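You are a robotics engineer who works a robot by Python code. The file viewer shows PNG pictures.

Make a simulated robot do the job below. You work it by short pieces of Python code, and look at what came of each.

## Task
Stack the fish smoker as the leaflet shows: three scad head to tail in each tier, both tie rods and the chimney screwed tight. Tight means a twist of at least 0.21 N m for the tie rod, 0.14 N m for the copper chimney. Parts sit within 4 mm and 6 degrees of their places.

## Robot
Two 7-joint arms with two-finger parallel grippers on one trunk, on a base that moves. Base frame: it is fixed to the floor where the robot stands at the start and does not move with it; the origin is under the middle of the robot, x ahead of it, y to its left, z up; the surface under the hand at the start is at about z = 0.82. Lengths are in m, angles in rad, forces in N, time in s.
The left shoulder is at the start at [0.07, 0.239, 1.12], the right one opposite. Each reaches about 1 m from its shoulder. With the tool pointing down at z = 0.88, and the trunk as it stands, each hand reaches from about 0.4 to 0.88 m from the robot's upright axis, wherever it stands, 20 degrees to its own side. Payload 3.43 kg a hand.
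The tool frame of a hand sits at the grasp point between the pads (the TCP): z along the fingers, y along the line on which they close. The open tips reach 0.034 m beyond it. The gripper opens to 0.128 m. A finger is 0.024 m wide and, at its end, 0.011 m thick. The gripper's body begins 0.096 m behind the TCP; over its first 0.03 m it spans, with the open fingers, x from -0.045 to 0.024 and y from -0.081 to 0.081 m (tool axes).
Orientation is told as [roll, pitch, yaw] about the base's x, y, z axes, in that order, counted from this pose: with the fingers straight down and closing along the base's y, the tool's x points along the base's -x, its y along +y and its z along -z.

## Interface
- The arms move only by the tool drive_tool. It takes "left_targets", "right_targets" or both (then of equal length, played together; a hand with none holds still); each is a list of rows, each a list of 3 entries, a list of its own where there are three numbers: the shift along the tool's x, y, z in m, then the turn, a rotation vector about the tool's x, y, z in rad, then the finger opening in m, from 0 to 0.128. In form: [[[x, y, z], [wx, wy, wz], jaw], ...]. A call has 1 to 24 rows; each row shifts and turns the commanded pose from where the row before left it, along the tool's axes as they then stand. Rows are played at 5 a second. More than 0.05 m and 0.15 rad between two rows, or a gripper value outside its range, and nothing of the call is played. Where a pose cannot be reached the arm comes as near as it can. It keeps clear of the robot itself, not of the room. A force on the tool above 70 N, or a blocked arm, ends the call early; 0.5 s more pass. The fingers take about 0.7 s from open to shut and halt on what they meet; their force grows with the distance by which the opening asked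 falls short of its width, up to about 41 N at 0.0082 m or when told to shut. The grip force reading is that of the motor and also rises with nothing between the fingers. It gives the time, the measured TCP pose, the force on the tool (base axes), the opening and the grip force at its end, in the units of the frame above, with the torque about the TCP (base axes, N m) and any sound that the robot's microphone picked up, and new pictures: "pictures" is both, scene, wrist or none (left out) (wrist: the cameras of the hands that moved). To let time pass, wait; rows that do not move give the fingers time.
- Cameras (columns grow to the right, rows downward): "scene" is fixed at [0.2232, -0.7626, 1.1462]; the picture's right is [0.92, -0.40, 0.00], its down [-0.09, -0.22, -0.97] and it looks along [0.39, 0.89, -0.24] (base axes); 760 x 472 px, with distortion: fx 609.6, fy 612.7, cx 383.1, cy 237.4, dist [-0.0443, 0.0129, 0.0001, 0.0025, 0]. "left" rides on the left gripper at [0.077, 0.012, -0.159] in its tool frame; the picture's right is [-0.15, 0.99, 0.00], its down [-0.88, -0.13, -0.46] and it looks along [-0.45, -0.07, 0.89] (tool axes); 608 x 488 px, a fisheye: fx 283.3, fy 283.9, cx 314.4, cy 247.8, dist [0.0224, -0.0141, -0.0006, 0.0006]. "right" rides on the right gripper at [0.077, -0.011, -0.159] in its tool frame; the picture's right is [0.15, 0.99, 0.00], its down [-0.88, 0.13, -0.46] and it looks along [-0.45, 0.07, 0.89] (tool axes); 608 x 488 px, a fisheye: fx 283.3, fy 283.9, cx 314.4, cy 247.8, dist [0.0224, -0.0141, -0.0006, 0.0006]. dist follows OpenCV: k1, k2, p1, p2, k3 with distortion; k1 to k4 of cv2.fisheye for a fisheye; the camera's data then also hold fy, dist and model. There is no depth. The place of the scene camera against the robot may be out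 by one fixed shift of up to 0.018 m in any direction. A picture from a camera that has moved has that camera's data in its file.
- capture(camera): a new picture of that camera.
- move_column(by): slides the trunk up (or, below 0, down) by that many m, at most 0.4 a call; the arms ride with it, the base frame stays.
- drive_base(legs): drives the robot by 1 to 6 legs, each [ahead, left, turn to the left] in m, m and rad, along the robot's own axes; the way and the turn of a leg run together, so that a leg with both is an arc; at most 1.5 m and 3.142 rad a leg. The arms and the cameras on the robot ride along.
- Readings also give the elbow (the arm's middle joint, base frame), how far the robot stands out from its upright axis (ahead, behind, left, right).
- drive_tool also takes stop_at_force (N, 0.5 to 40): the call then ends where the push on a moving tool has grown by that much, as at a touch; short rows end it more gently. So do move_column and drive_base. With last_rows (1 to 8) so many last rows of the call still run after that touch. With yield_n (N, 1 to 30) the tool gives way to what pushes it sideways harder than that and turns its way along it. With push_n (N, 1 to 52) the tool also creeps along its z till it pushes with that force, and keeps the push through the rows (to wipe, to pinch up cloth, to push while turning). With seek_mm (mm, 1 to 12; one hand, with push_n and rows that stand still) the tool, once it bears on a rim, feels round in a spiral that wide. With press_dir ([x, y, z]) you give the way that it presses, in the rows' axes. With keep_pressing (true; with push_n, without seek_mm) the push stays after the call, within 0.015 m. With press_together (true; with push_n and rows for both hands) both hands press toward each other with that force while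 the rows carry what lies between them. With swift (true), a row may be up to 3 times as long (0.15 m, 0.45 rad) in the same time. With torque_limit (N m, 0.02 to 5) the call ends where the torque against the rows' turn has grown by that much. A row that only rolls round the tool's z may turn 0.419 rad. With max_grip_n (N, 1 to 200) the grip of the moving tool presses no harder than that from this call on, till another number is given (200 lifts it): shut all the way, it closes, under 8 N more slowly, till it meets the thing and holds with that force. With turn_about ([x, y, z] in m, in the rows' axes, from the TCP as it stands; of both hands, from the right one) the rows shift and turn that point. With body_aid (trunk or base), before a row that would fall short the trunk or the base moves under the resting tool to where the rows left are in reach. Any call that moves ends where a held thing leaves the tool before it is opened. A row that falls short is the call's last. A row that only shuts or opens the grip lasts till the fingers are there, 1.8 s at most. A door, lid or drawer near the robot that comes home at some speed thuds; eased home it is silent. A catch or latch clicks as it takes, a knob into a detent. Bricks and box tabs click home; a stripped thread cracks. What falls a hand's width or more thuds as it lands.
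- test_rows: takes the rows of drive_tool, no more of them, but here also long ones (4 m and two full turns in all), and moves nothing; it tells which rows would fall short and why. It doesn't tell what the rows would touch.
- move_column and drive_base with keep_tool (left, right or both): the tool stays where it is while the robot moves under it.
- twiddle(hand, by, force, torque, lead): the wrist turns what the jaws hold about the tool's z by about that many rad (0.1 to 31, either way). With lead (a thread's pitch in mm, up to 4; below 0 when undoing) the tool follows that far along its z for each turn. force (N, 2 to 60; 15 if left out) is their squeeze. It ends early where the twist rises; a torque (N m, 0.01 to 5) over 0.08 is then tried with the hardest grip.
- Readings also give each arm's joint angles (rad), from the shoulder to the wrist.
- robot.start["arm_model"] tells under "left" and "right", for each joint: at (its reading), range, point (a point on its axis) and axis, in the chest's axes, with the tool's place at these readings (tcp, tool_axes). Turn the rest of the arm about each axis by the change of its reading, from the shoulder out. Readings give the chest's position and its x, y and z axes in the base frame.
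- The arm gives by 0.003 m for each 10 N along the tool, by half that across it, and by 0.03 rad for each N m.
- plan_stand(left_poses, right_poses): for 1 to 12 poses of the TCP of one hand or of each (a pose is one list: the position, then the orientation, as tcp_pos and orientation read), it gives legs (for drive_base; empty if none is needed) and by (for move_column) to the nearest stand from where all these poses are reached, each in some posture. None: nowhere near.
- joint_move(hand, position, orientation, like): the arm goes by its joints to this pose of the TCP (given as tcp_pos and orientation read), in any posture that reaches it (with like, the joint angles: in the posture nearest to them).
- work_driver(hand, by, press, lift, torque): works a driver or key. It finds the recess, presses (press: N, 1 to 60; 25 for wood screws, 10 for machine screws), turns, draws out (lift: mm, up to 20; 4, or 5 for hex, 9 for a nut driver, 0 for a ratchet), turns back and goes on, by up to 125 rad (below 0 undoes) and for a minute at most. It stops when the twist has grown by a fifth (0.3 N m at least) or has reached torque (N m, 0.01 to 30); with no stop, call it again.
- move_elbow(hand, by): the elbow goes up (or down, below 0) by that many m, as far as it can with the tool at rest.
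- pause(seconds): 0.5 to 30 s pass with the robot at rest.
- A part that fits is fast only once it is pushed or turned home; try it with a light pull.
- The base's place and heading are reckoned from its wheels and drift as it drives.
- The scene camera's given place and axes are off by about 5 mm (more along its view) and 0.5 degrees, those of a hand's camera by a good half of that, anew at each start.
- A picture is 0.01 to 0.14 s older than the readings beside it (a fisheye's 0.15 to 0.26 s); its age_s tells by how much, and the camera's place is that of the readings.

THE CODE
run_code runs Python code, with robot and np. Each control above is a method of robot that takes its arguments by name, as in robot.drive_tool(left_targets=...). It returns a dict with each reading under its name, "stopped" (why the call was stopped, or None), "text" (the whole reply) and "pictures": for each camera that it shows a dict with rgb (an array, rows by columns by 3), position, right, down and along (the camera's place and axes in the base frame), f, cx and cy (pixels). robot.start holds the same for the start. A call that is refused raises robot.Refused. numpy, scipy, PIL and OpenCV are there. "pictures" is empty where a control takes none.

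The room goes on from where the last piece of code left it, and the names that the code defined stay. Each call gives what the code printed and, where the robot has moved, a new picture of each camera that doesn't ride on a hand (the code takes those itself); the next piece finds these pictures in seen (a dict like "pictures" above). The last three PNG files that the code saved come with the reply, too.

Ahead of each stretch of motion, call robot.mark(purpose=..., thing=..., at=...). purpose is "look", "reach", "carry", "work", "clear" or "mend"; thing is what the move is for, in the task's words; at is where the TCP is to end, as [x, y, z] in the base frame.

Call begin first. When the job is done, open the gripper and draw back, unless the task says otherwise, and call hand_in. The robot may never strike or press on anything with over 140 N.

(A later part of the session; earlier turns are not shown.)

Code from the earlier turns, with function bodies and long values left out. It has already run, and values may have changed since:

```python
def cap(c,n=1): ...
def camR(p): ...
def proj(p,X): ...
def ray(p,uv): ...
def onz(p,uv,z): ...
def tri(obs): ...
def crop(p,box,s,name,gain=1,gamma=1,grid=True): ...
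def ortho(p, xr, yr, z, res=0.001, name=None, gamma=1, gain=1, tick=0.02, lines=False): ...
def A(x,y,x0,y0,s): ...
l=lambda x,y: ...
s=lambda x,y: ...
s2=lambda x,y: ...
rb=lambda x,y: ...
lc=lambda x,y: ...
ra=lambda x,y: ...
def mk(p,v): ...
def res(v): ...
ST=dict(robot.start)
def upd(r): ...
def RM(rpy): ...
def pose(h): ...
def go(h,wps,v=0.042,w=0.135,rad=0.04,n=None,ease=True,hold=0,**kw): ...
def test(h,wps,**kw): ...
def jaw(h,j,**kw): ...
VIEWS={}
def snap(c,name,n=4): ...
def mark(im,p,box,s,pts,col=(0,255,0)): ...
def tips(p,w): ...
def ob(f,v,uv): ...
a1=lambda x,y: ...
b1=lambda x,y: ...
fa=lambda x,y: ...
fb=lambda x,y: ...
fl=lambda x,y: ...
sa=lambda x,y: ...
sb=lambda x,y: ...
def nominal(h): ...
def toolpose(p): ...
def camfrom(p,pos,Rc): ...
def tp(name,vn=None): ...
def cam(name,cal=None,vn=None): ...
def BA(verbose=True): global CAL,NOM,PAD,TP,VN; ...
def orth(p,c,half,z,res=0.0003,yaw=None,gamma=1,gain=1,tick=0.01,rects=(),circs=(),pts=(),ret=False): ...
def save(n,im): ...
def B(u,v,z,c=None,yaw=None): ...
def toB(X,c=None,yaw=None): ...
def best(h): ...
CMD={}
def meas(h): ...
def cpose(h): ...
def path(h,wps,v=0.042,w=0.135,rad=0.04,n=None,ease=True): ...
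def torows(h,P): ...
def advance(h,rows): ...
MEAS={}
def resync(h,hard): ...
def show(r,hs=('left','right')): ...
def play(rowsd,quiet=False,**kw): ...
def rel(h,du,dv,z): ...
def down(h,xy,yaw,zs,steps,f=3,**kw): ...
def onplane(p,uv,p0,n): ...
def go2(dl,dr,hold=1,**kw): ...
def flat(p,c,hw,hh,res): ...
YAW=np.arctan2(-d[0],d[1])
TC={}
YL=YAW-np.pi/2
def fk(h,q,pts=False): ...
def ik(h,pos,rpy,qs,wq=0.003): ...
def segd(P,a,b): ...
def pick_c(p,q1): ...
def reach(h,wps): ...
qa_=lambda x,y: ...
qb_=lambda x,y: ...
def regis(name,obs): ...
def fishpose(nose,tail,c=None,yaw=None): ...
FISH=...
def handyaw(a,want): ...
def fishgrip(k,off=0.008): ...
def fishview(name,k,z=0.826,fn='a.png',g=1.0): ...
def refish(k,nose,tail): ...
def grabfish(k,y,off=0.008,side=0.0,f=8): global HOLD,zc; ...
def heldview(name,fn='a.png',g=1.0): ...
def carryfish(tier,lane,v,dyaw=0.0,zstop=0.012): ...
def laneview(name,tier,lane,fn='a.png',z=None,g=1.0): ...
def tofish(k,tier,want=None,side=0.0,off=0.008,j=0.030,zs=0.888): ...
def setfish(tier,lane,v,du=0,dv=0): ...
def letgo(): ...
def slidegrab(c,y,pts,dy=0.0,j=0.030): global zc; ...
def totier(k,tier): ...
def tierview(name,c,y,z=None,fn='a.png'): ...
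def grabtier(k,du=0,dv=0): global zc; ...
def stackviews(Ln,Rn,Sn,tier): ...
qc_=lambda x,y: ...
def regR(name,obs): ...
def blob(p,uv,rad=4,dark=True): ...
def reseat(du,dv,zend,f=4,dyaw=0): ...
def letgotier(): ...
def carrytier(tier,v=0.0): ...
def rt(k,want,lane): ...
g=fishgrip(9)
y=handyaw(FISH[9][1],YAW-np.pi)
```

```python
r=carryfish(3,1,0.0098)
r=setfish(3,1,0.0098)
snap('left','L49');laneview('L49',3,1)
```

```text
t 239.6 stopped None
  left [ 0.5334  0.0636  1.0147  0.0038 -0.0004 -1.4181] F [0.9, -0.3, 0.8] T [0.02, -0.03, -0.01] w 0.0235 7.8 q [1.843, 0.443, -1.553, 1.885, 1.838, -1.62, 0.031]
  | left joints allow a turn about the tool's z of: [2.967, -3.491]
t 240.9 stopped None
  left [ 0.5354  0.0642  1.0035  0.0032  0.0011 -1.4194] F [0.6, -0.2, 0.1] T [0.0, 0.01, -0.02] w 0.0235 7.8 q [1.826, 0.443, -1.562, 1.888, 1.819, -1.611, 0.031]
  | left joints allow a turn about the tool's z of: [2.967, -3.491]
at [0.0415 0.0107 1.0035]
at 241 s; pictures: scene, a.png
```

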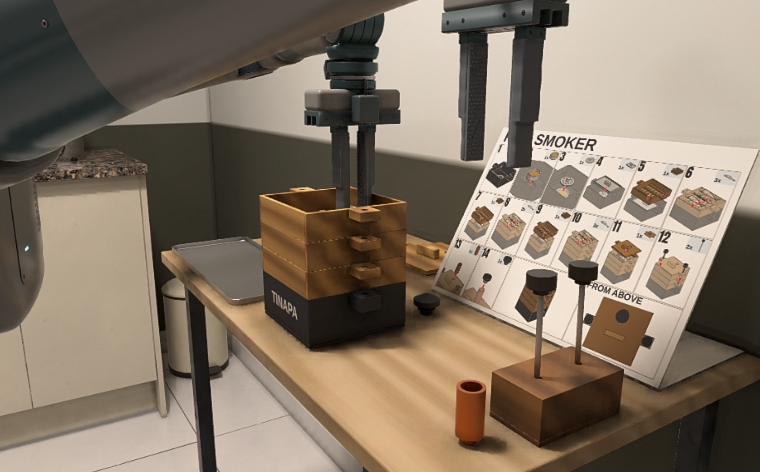

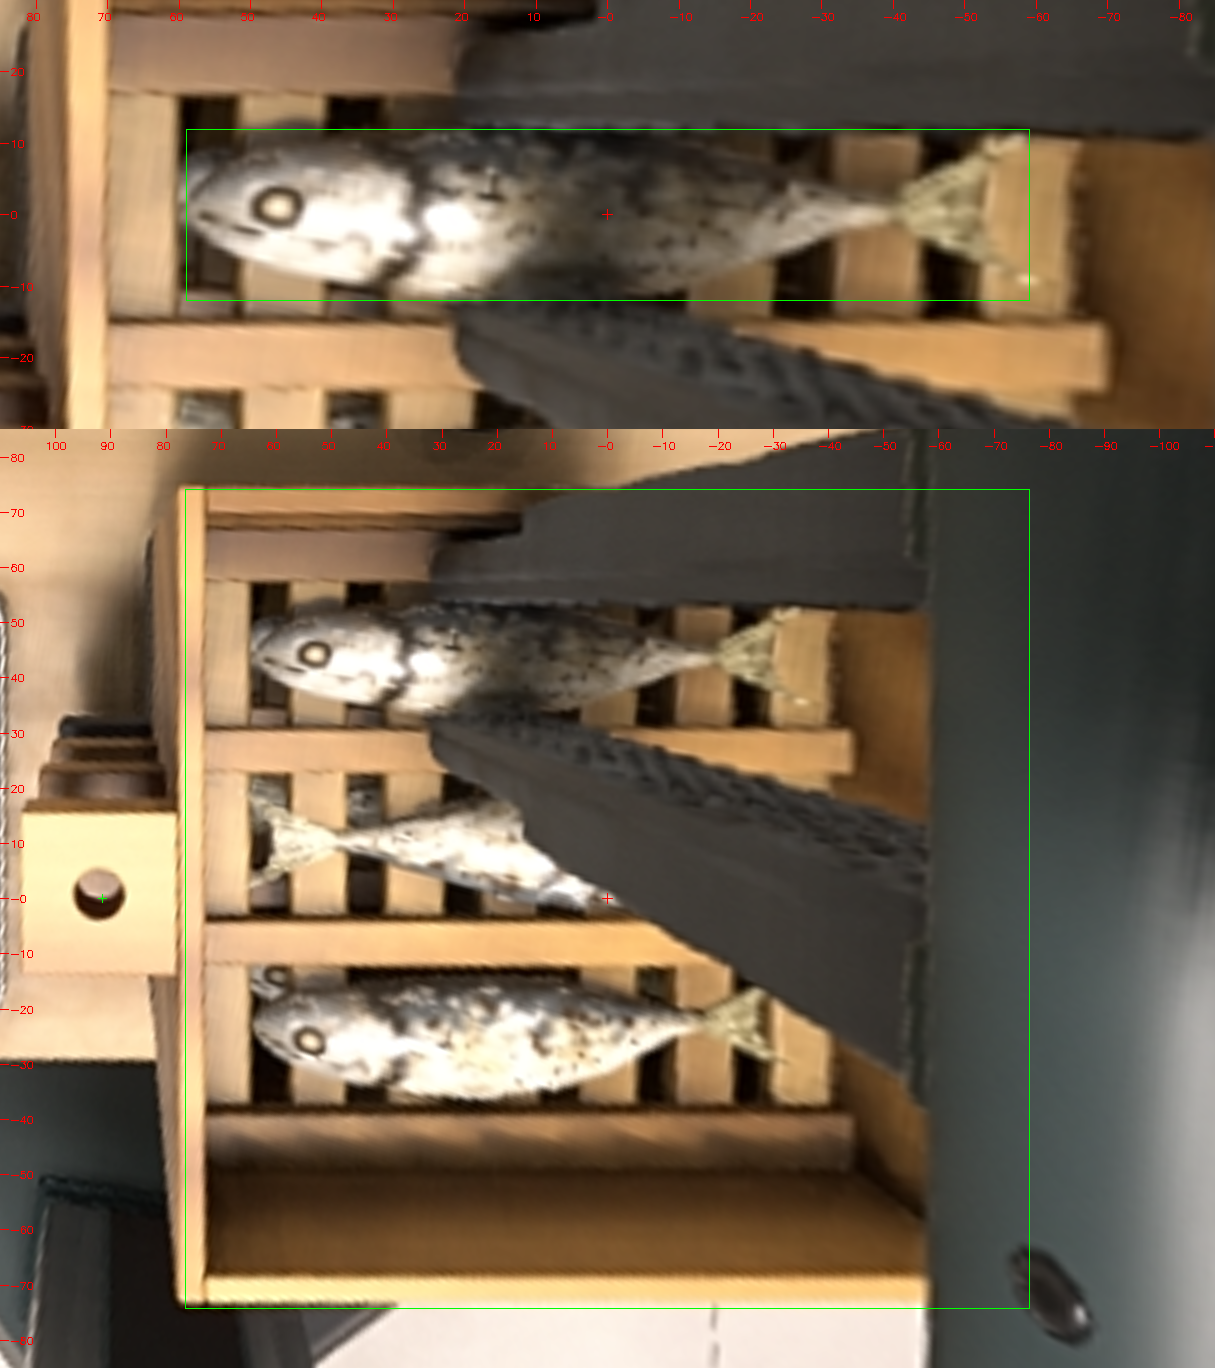

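```python
print(TC)
Lc=np.array([0.7793,0.2675,0.8309]);Ly=np.radians(8.62)
for n in VIEWS:
    if n[0]=='L':
        c=cam(n);uv=proj(c,Lc);d=np.linalg.norm(c['position']-Lc)
        if 20<uv[0]<590 and 20<uv[1]<470 and d<0.42: print(n,np.round(uv),round(d,3),c['position'])
```

```text
{'T1': (array([0.617 , 0.2424, 0.8599]), np.float64(0.15338020758207505)), 'T2': (array([0.5818, 0.4741, 0.8598]), np.float64(0.15142397425157395)), 'T3': (array([0.7452, 0.4868, 0.86  ]), np.float64(0.15015220629579512)), 'Lid': (array([0.7793, 0.2675, 0.8309]), np.float64(0.1504610526743656))}
L1 [529. 180.] 0.346 [0.5464 0.3094 1.0828]
L2 [559. 196.] 0.311 [0.5448 0.3118 1.0306]
L9 [537.  35.] 0.383 [0.5363 0.1412 1.0983]
L10 [542.  34.] 0.374 [0.5373 0.1415 1.0872]
L11 [542.  34.] 0.374 [0.5377 0.1414 1.0872]
L19 [565.  38.] 0.41 [0.4966 0.1207 1.0882]
L31 [523.  39.] 0.401 [0.5369 0.1401 1.1237]
L32 [523.  39.] 0.401 [0.5365 0.1402 1.1237]
L37 [393. 367.] 0.383 [0.6729 0.5548 1.0615]
L38 [398. 385.] 0.366 [0.6747 0.5559 1.0299]
at 241 s; pictures: none, as the robot has not moved
```

```python
ims=[]
for n in ['L1','L2','L37','L38']:
    ims.append(orth(cam(n),Lc,(0.09,0.11),0.8309,0.00033,yaw=Ly,gamma=0.8,rects=[(-.0742,.0742,-.0765,.0765)],pts=[(0,.0915),(0,-.0915),(0.0404,0)]))
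save('a.png',np.vstack([np.hstack(ims[:2]),np.hstack(ims[2:])]))
crop(VIEWS['L2'],(490,120,608,280),8,'b.png',gamma=0.8)
crop(VIEWS['L38'],(330,330,470,440),8,'c.png',gamma=0.8)
```

```text
at 241 s; pictures: a.png, b.png, c.png
```

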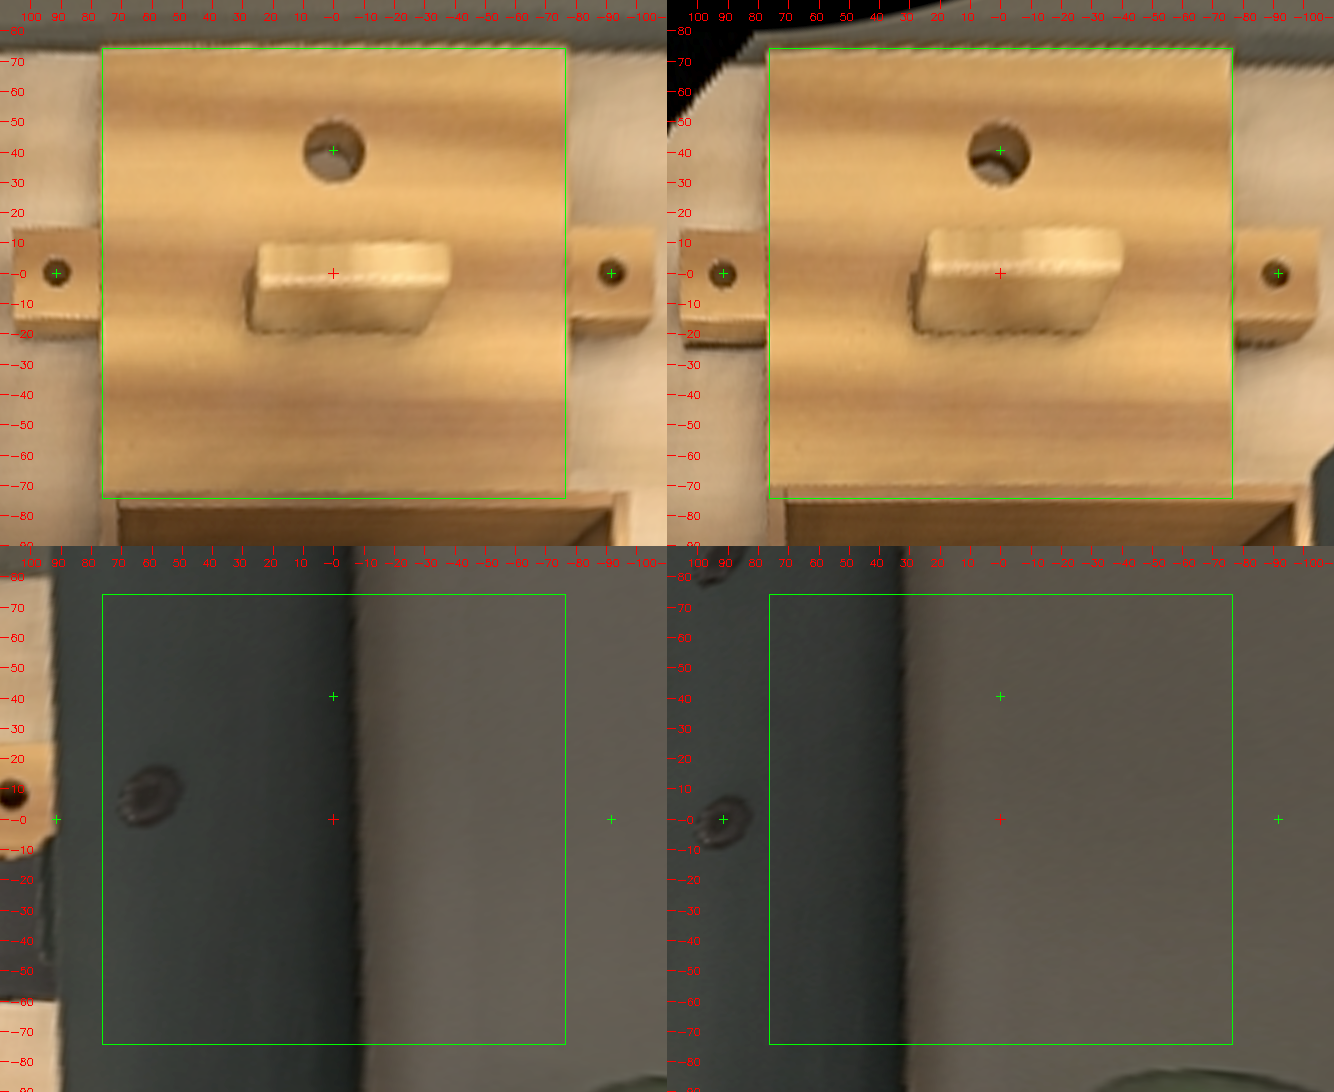

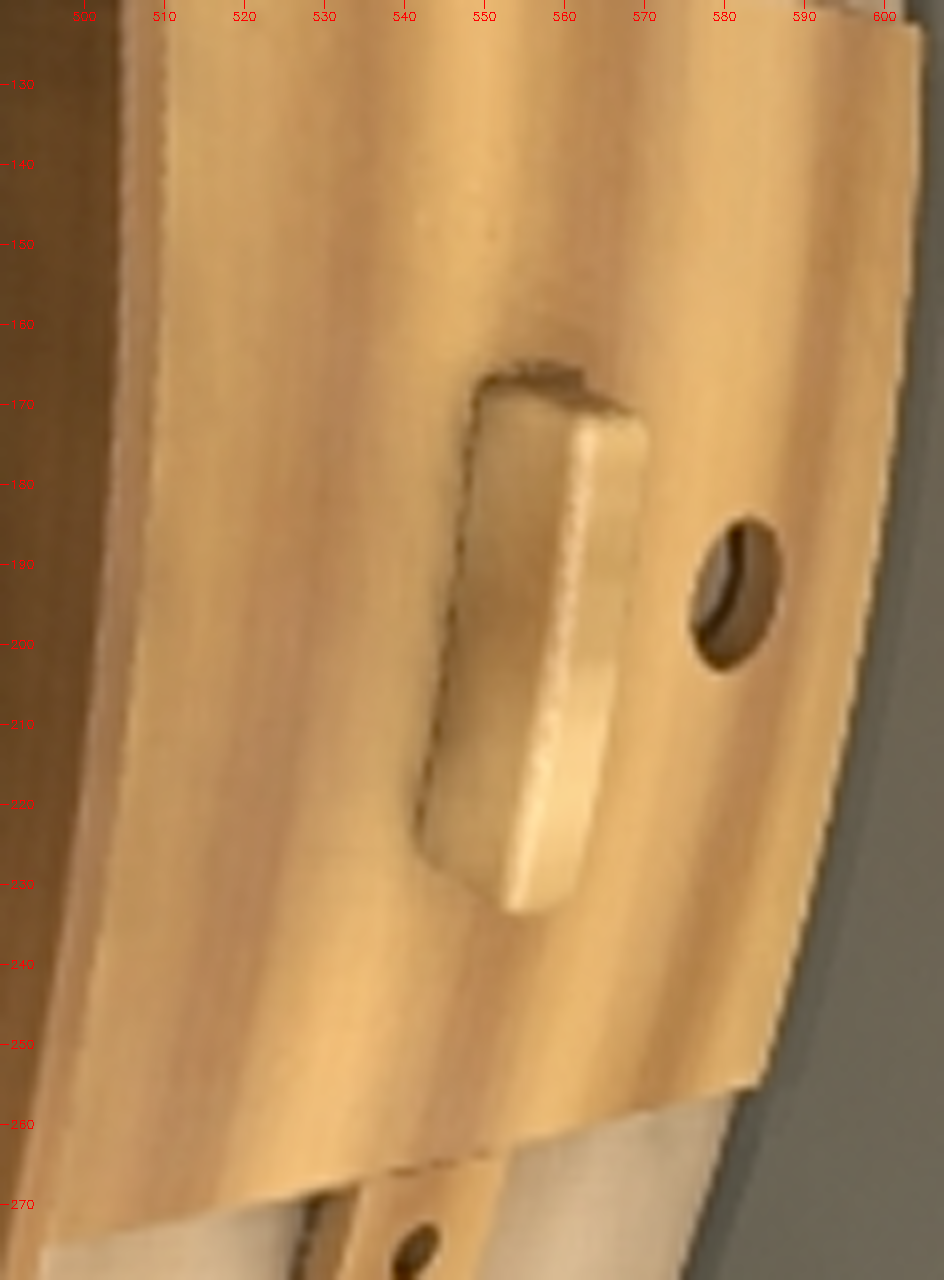

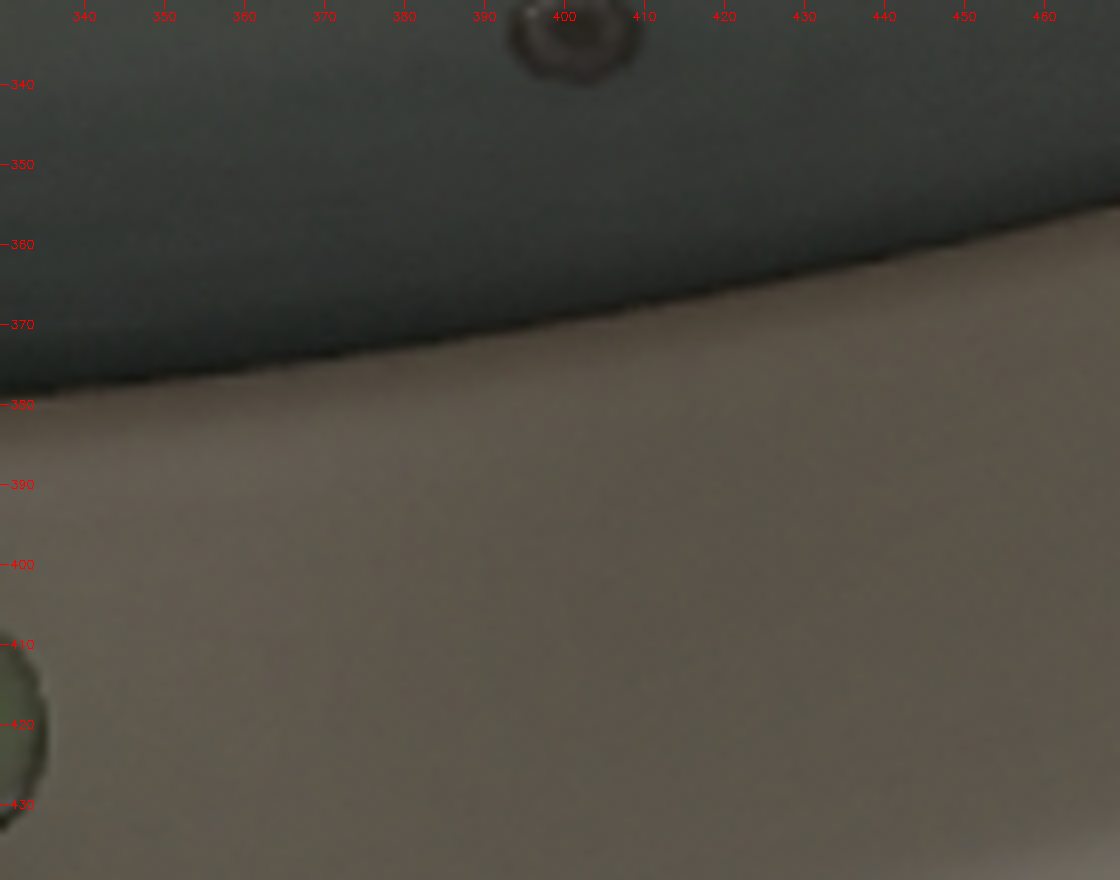

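```python
gl=B(-0.0135,0,0.867,Lc,Ly);yl=Ly-np.pi/2;print(gl,toB(gl))
p=CMD['left'][:3];y0=CMD['left'][5]
wp=[([p[0],p[1],1.035],y0,None),([p[0],p[1],1.068],y0,None),(B(0.16,0.14,1.05),yl,0.034),([gl[0],gl[1],0.935],yl,0.034),([gl[0],gl[1],0.893],yl,0.034)]
wb=[(gl,yl,None),(gl+[0,0,0.035],yl,None),(B(0.15,0.165,1.065),yl,None),(B(-0.0135,0,1.08),YL,None),(B(-0.0135,0,1.043),YL,None)]
test('left',wp+wb)
q,e=ik('left',gl,[0,0,yl],np.array(ST['left_joint angles']));print(q,e,fk('left',q,True)[2])
```

```text
[0.766  0.2655 0.867 ] [0.3003 0.1742 0.867 ]
every row is in reach
[ 1.6005  0.4986 -1.6942  1.0528  1.6484 -1.487  -0.8709] 0.0001180744827210619 [[0.0708 0.1604 1.1209]
 [0.0708 0.2366 1.121 ]
 [0.1836 0.298  1.1243]
 [0.4625 0.4129 1.1286]
 [0.5712 0.3845 1.1221]
 [0.7657 0.2654 1.103 ]
 [0.7658 0.2654 1.048 ]]
at 241 s; pictures: scene
```

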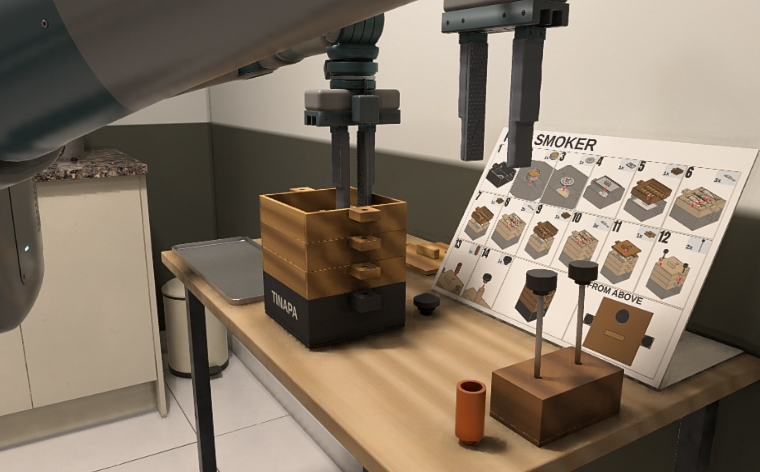

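```python
letgo()
robot.mark(purpose='reach',thing='lid',at=gl.tolist())
r=go('left',wp,rad=[0.005,0.025,0.05,0.025],hold=1)
snap('left','L50')
save('a.png',np.hstack([orth(cam('L50'),Lc,(0.09,0.115),0.8309,0.00025,yaw=Ly,gamma=0.8,rects=[(-.0742,.0742,-.0765,.0765)],pts=[(0,.0915),(0,-.0915),(0.0404,0)]),orth(cam('L50'),Lc,(0.09,0.05),0.850,0.00025,yaw=Ly,gamma=0.8,rects=[(-.0195,-.0075,-.03,.03)])]))
save('b.png',VIEWS['L50']['rgb'])
```

```text
t 244.8 stopped None
  left [ 0.7667  0.2658  0.8939 -0.0005 -0.0001 -1.4199] F [-0.3, 0.8, -0.1] T [0.02, 0.01, 0.0] w 0.0343 0.0 q [1.599, 0.506, -1.616, 1.075, 1.604, -1.552, -0.852]
  | left joints allow a turn about the tool's z of: [2.094, -3.84]
at 245 s; pictures: scene, a.png, b.png
```

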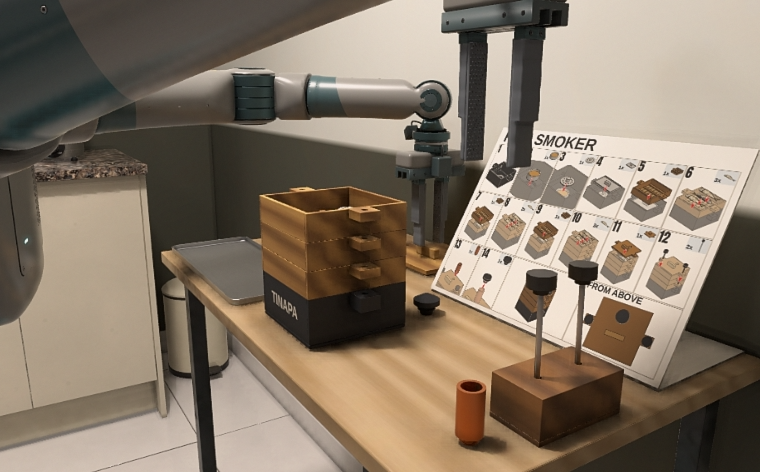

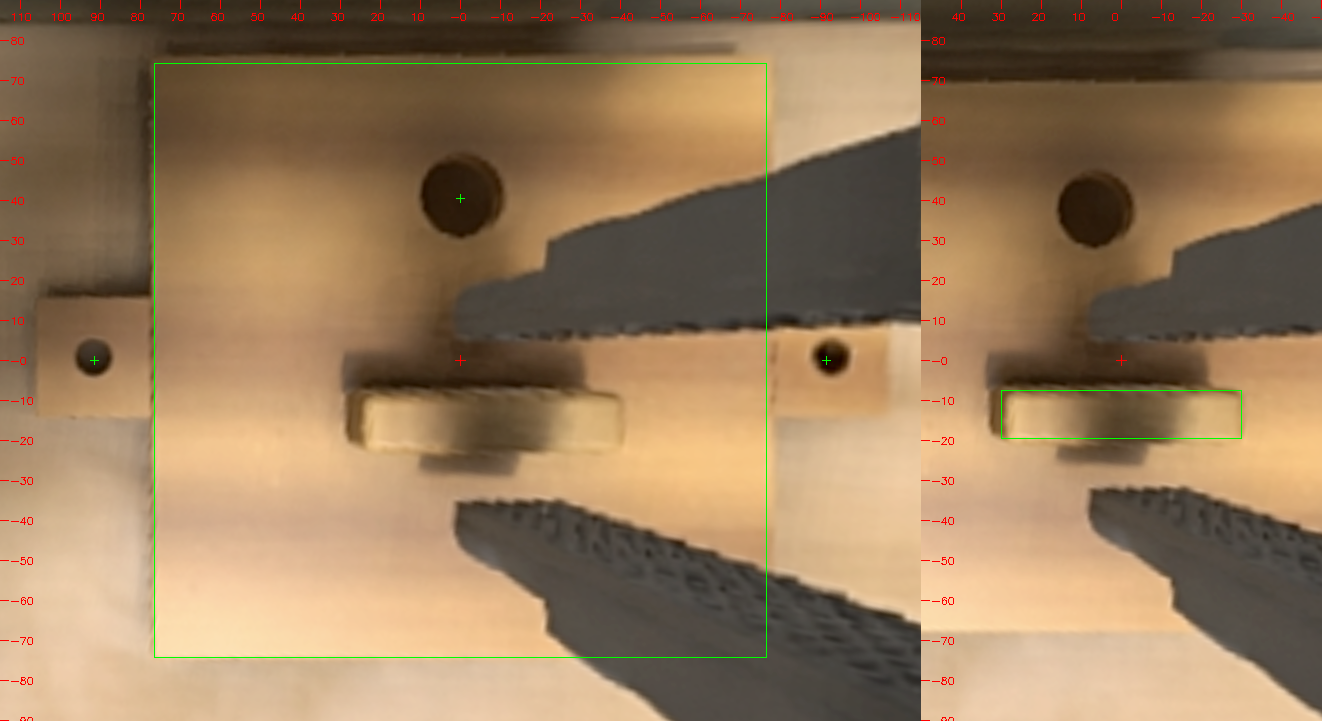

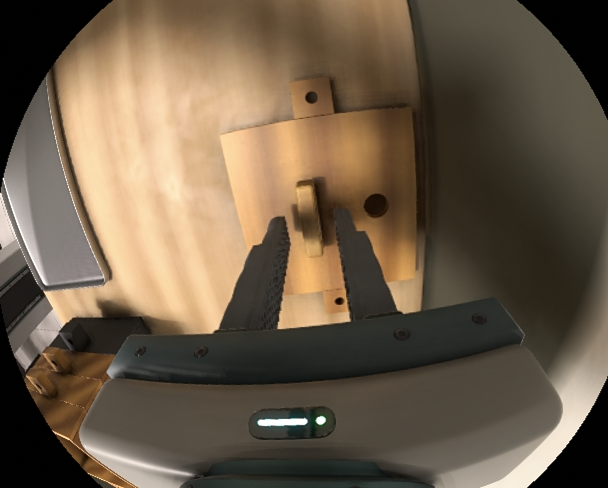

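```python
gl=B(-0.0143,-0.0003,0.868,Lc,Ly)
robot.mark(purpose='reach',thing='lid',at=gl.tolist())
r=down('left',gl,yl,[0.877,0.868],[0.008,0.004],f=3)
if not r['stopped']:
    r=jaw('left',0.0,max_grip_n=200);zc=MEAS['left'][2]
snap('left','L51')
def lidview(n,fn='a.png'):
    pos,R=tp(n);y=np.arctan2(-R[1,0],-R[0,0])+np.pi/2;c=B(0.015,0,0,pos,y);z=pos[2]-zc+0.8309
    save(fn,orth(cam(n),c,(0.085,0.115),z,0.0002,yaw=y,gamma=0.8,rects=[(-.0742,.0742,-.0765,.0765)],pts=[(0,.0915),(0,-.0915),(0.0404,0)]))
lidview('L51')
```

```text
t 246.5 stopped None
  left [ 0.7653  0.2645  0.8682 -0.0001 -0.0004 -1.4208] F [-0.3, 0.1, -0.2] T [0.0, 0.0, -0.02] w 0.0343 0.1 q [1.562, 0.508, -1.614, 1.082, 1.585, -1.522, -0.846]
  | left joints allow a turn about the tool's z of: [2.094, -3.84]
t 247.2 stopped None
  left [ 0.7644  0.2641  0.8681 -0.0012  0.0002 -1.42  ] F [0.5, -0.07, 0.56] T [-0.02, 0.02, -0.01] w 0.0133 40.9 q [1.562, 0.51, -1.614, 1.086, 1.585, -1.522, -0.843]
  | left joints allow a turn about the tool's z of: [2.094, -3.84]
at 247 s; pictures: scene, a.png
```

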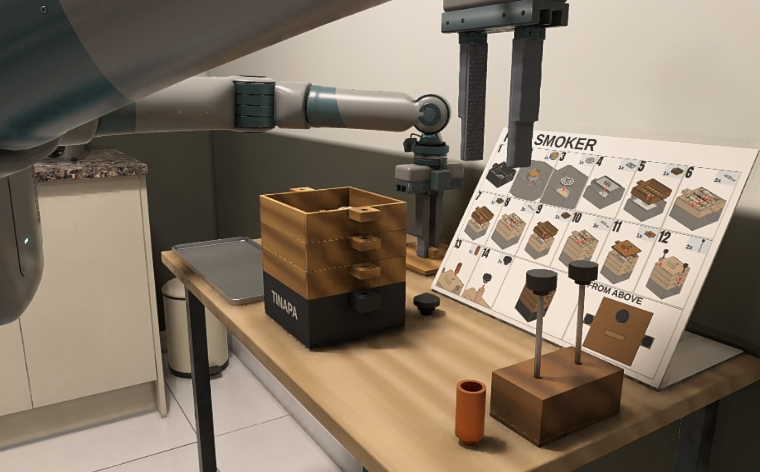

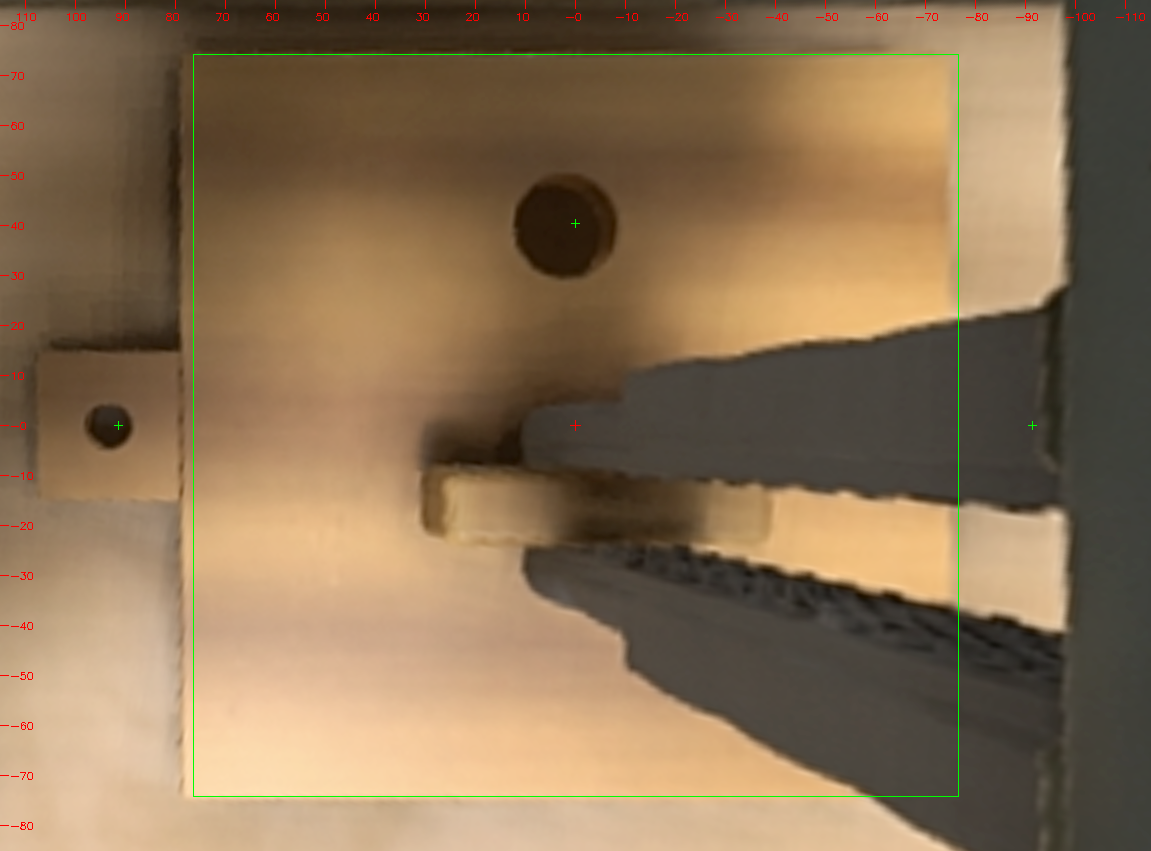

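```python
tgl=B(-0.015,-0.0021,1.043);p=CMD['left'][:3].copy()
robot.mark(purpose='carry',thing='lid',at=tgl.tolist())
wp=[(p+[-0.002,0,0.04],CMD['left'][5],None),(B(0.16,0.165,1.07),YL,None),(B(-0.015,-0.0021,1.085),YL,None),(B(-0.015,-0.0021,1.052),YL,None)]
reach('left',wp)
r=go('left',wp,rad=[0.025,0.05,0.025],hold=2)
snap('left','L52');snap('right','R26');snap('scene','S13')
def lidviews(Ln,Rn,Sn):
    zt=0.8309+MEAS['left'][2]-zc;print('lid top',zt,toB(MEAS['left'][:3]),toB(CMD['left'][:3]),MEAS['left'][3:]-[0,0,YL])
    save('a.png',orth(cam(Ln),B(0,0,0),(0.085,0.115),zt,0.0002,gamma=0.8,rects=[(-.0742,.0742,-.0765,.0765)],pts=[(0,.0915),(0,-.0915),(0.0404,0)]))
    crop(VIEWS[Rn],(400,90,608,300),6,'b.png',gamma=0.7)
    crop(VIEWS[Sn],(250,140,420,300),7,'c.png',gamma=0.7)
lidviews('L52','R26','S13')
```

```text
t 251.2 stopped None
  left [ 0.4815  0.0427  1.0514 -0.0029 -0.0005 -1.4195] F [0.11, -0.13, -1.67] T [0.01, 0.02, -0.06] w 0.0133 40.7 q [1.888, 0.405, -1.475, 1.972, 1.927, -1.655, 0.176]
  | left joints allow a turn about the tool's z of: [3.142, -3.665]
lid top 1.0142098345587072 [-0.015  -0.0022  1.0514] [-0.015  -0.0021  1.0517] [-0.0029 -0.0005 -0.0031]
at 251 s; pictures: scene, a.png, b.png, c.png
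```

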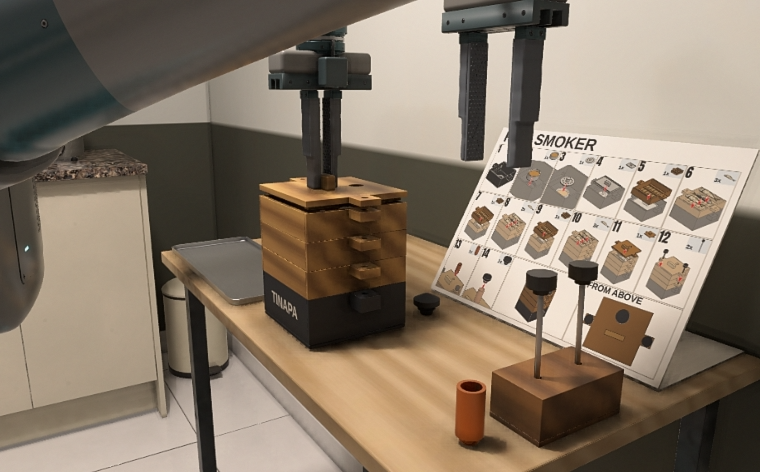

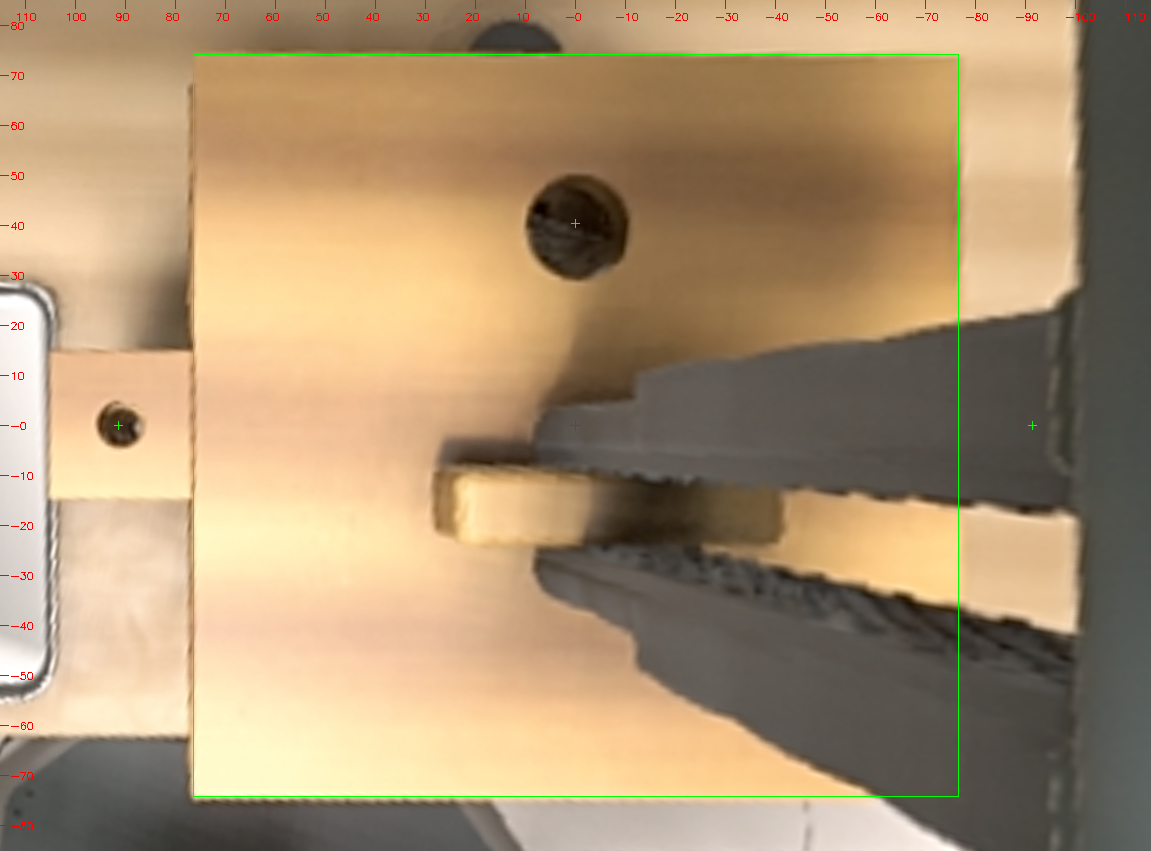

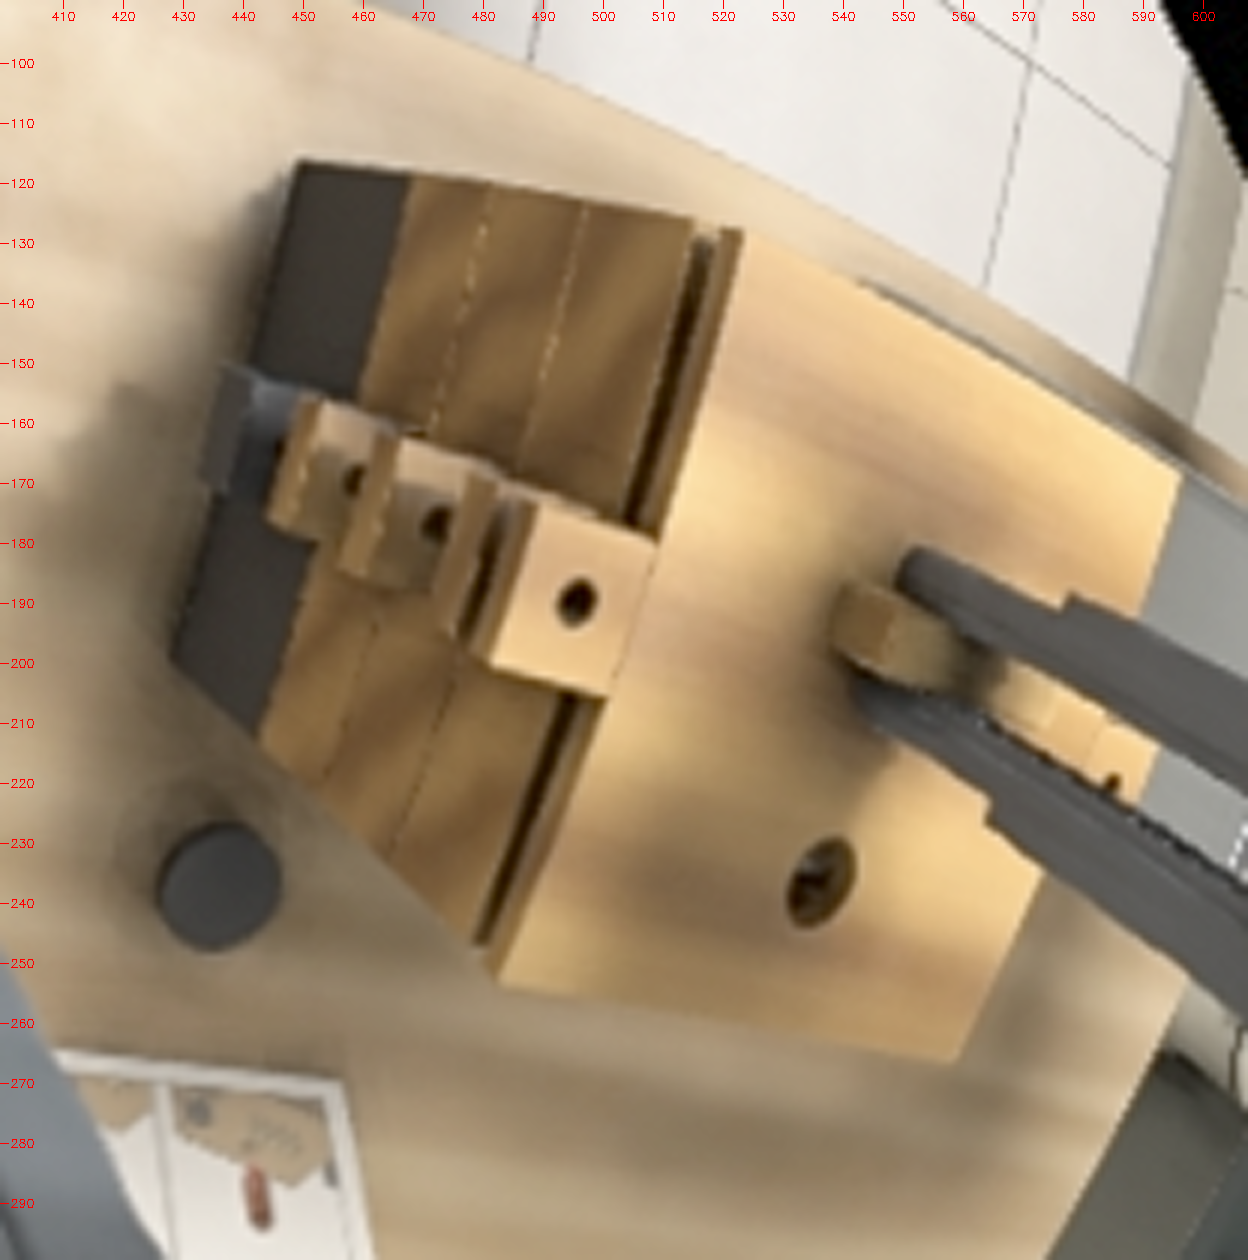

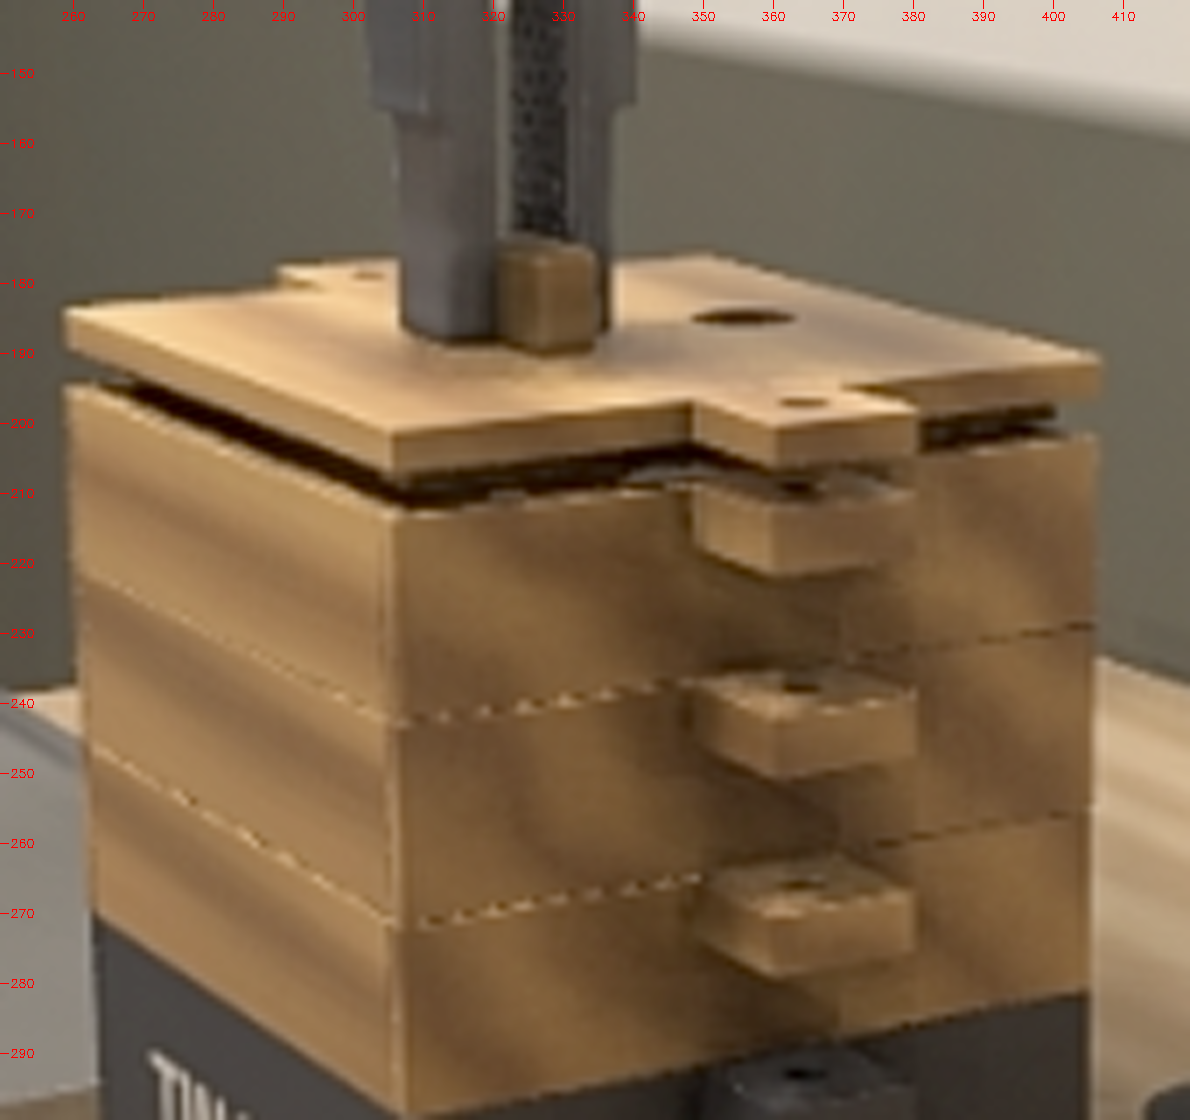

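```python
r=down('left',B(-0.015,-0.0017,0),YL+0.001,[1.0405],[0.0018],f=4)
snap('left','L53');snap('right','R27');snap('scene','S14');lidviews('L53','R27','S14')
```

```text
t 253.1 stopped stopped in row 7 (left hand): the force on the tool changed by as much as was asked; the commanded pose now lies on the row's line, as far along as the tool got
  left [ 0.4811  0.0427  1.0444  0.0003 -0.0003 -1.4121] F [-1.0, -1.1, -0.6] T [0.09, 0.12, -0.05] w 0.0133 40.9 q [1.878, 0.405, -1.48, 1.984, 1.911, -1.646, 0.192]
  | left joints allow a turn about the tool's z of: [3.142, -3.491]
  | stopped in row 7 (left hand): the force on the tool changed by as much as was asked; the commanded pose now lies on the row's line, as far along as the tool got
lid top 1.0072210784560531 [-0.0154 -0.0021  1.0444] [-0.0154 -0.0021  1.0444] [ 0.0003 -0.0003  0.0043]
at 253 s; pictures: scene, a.png, b.png, c.png
```

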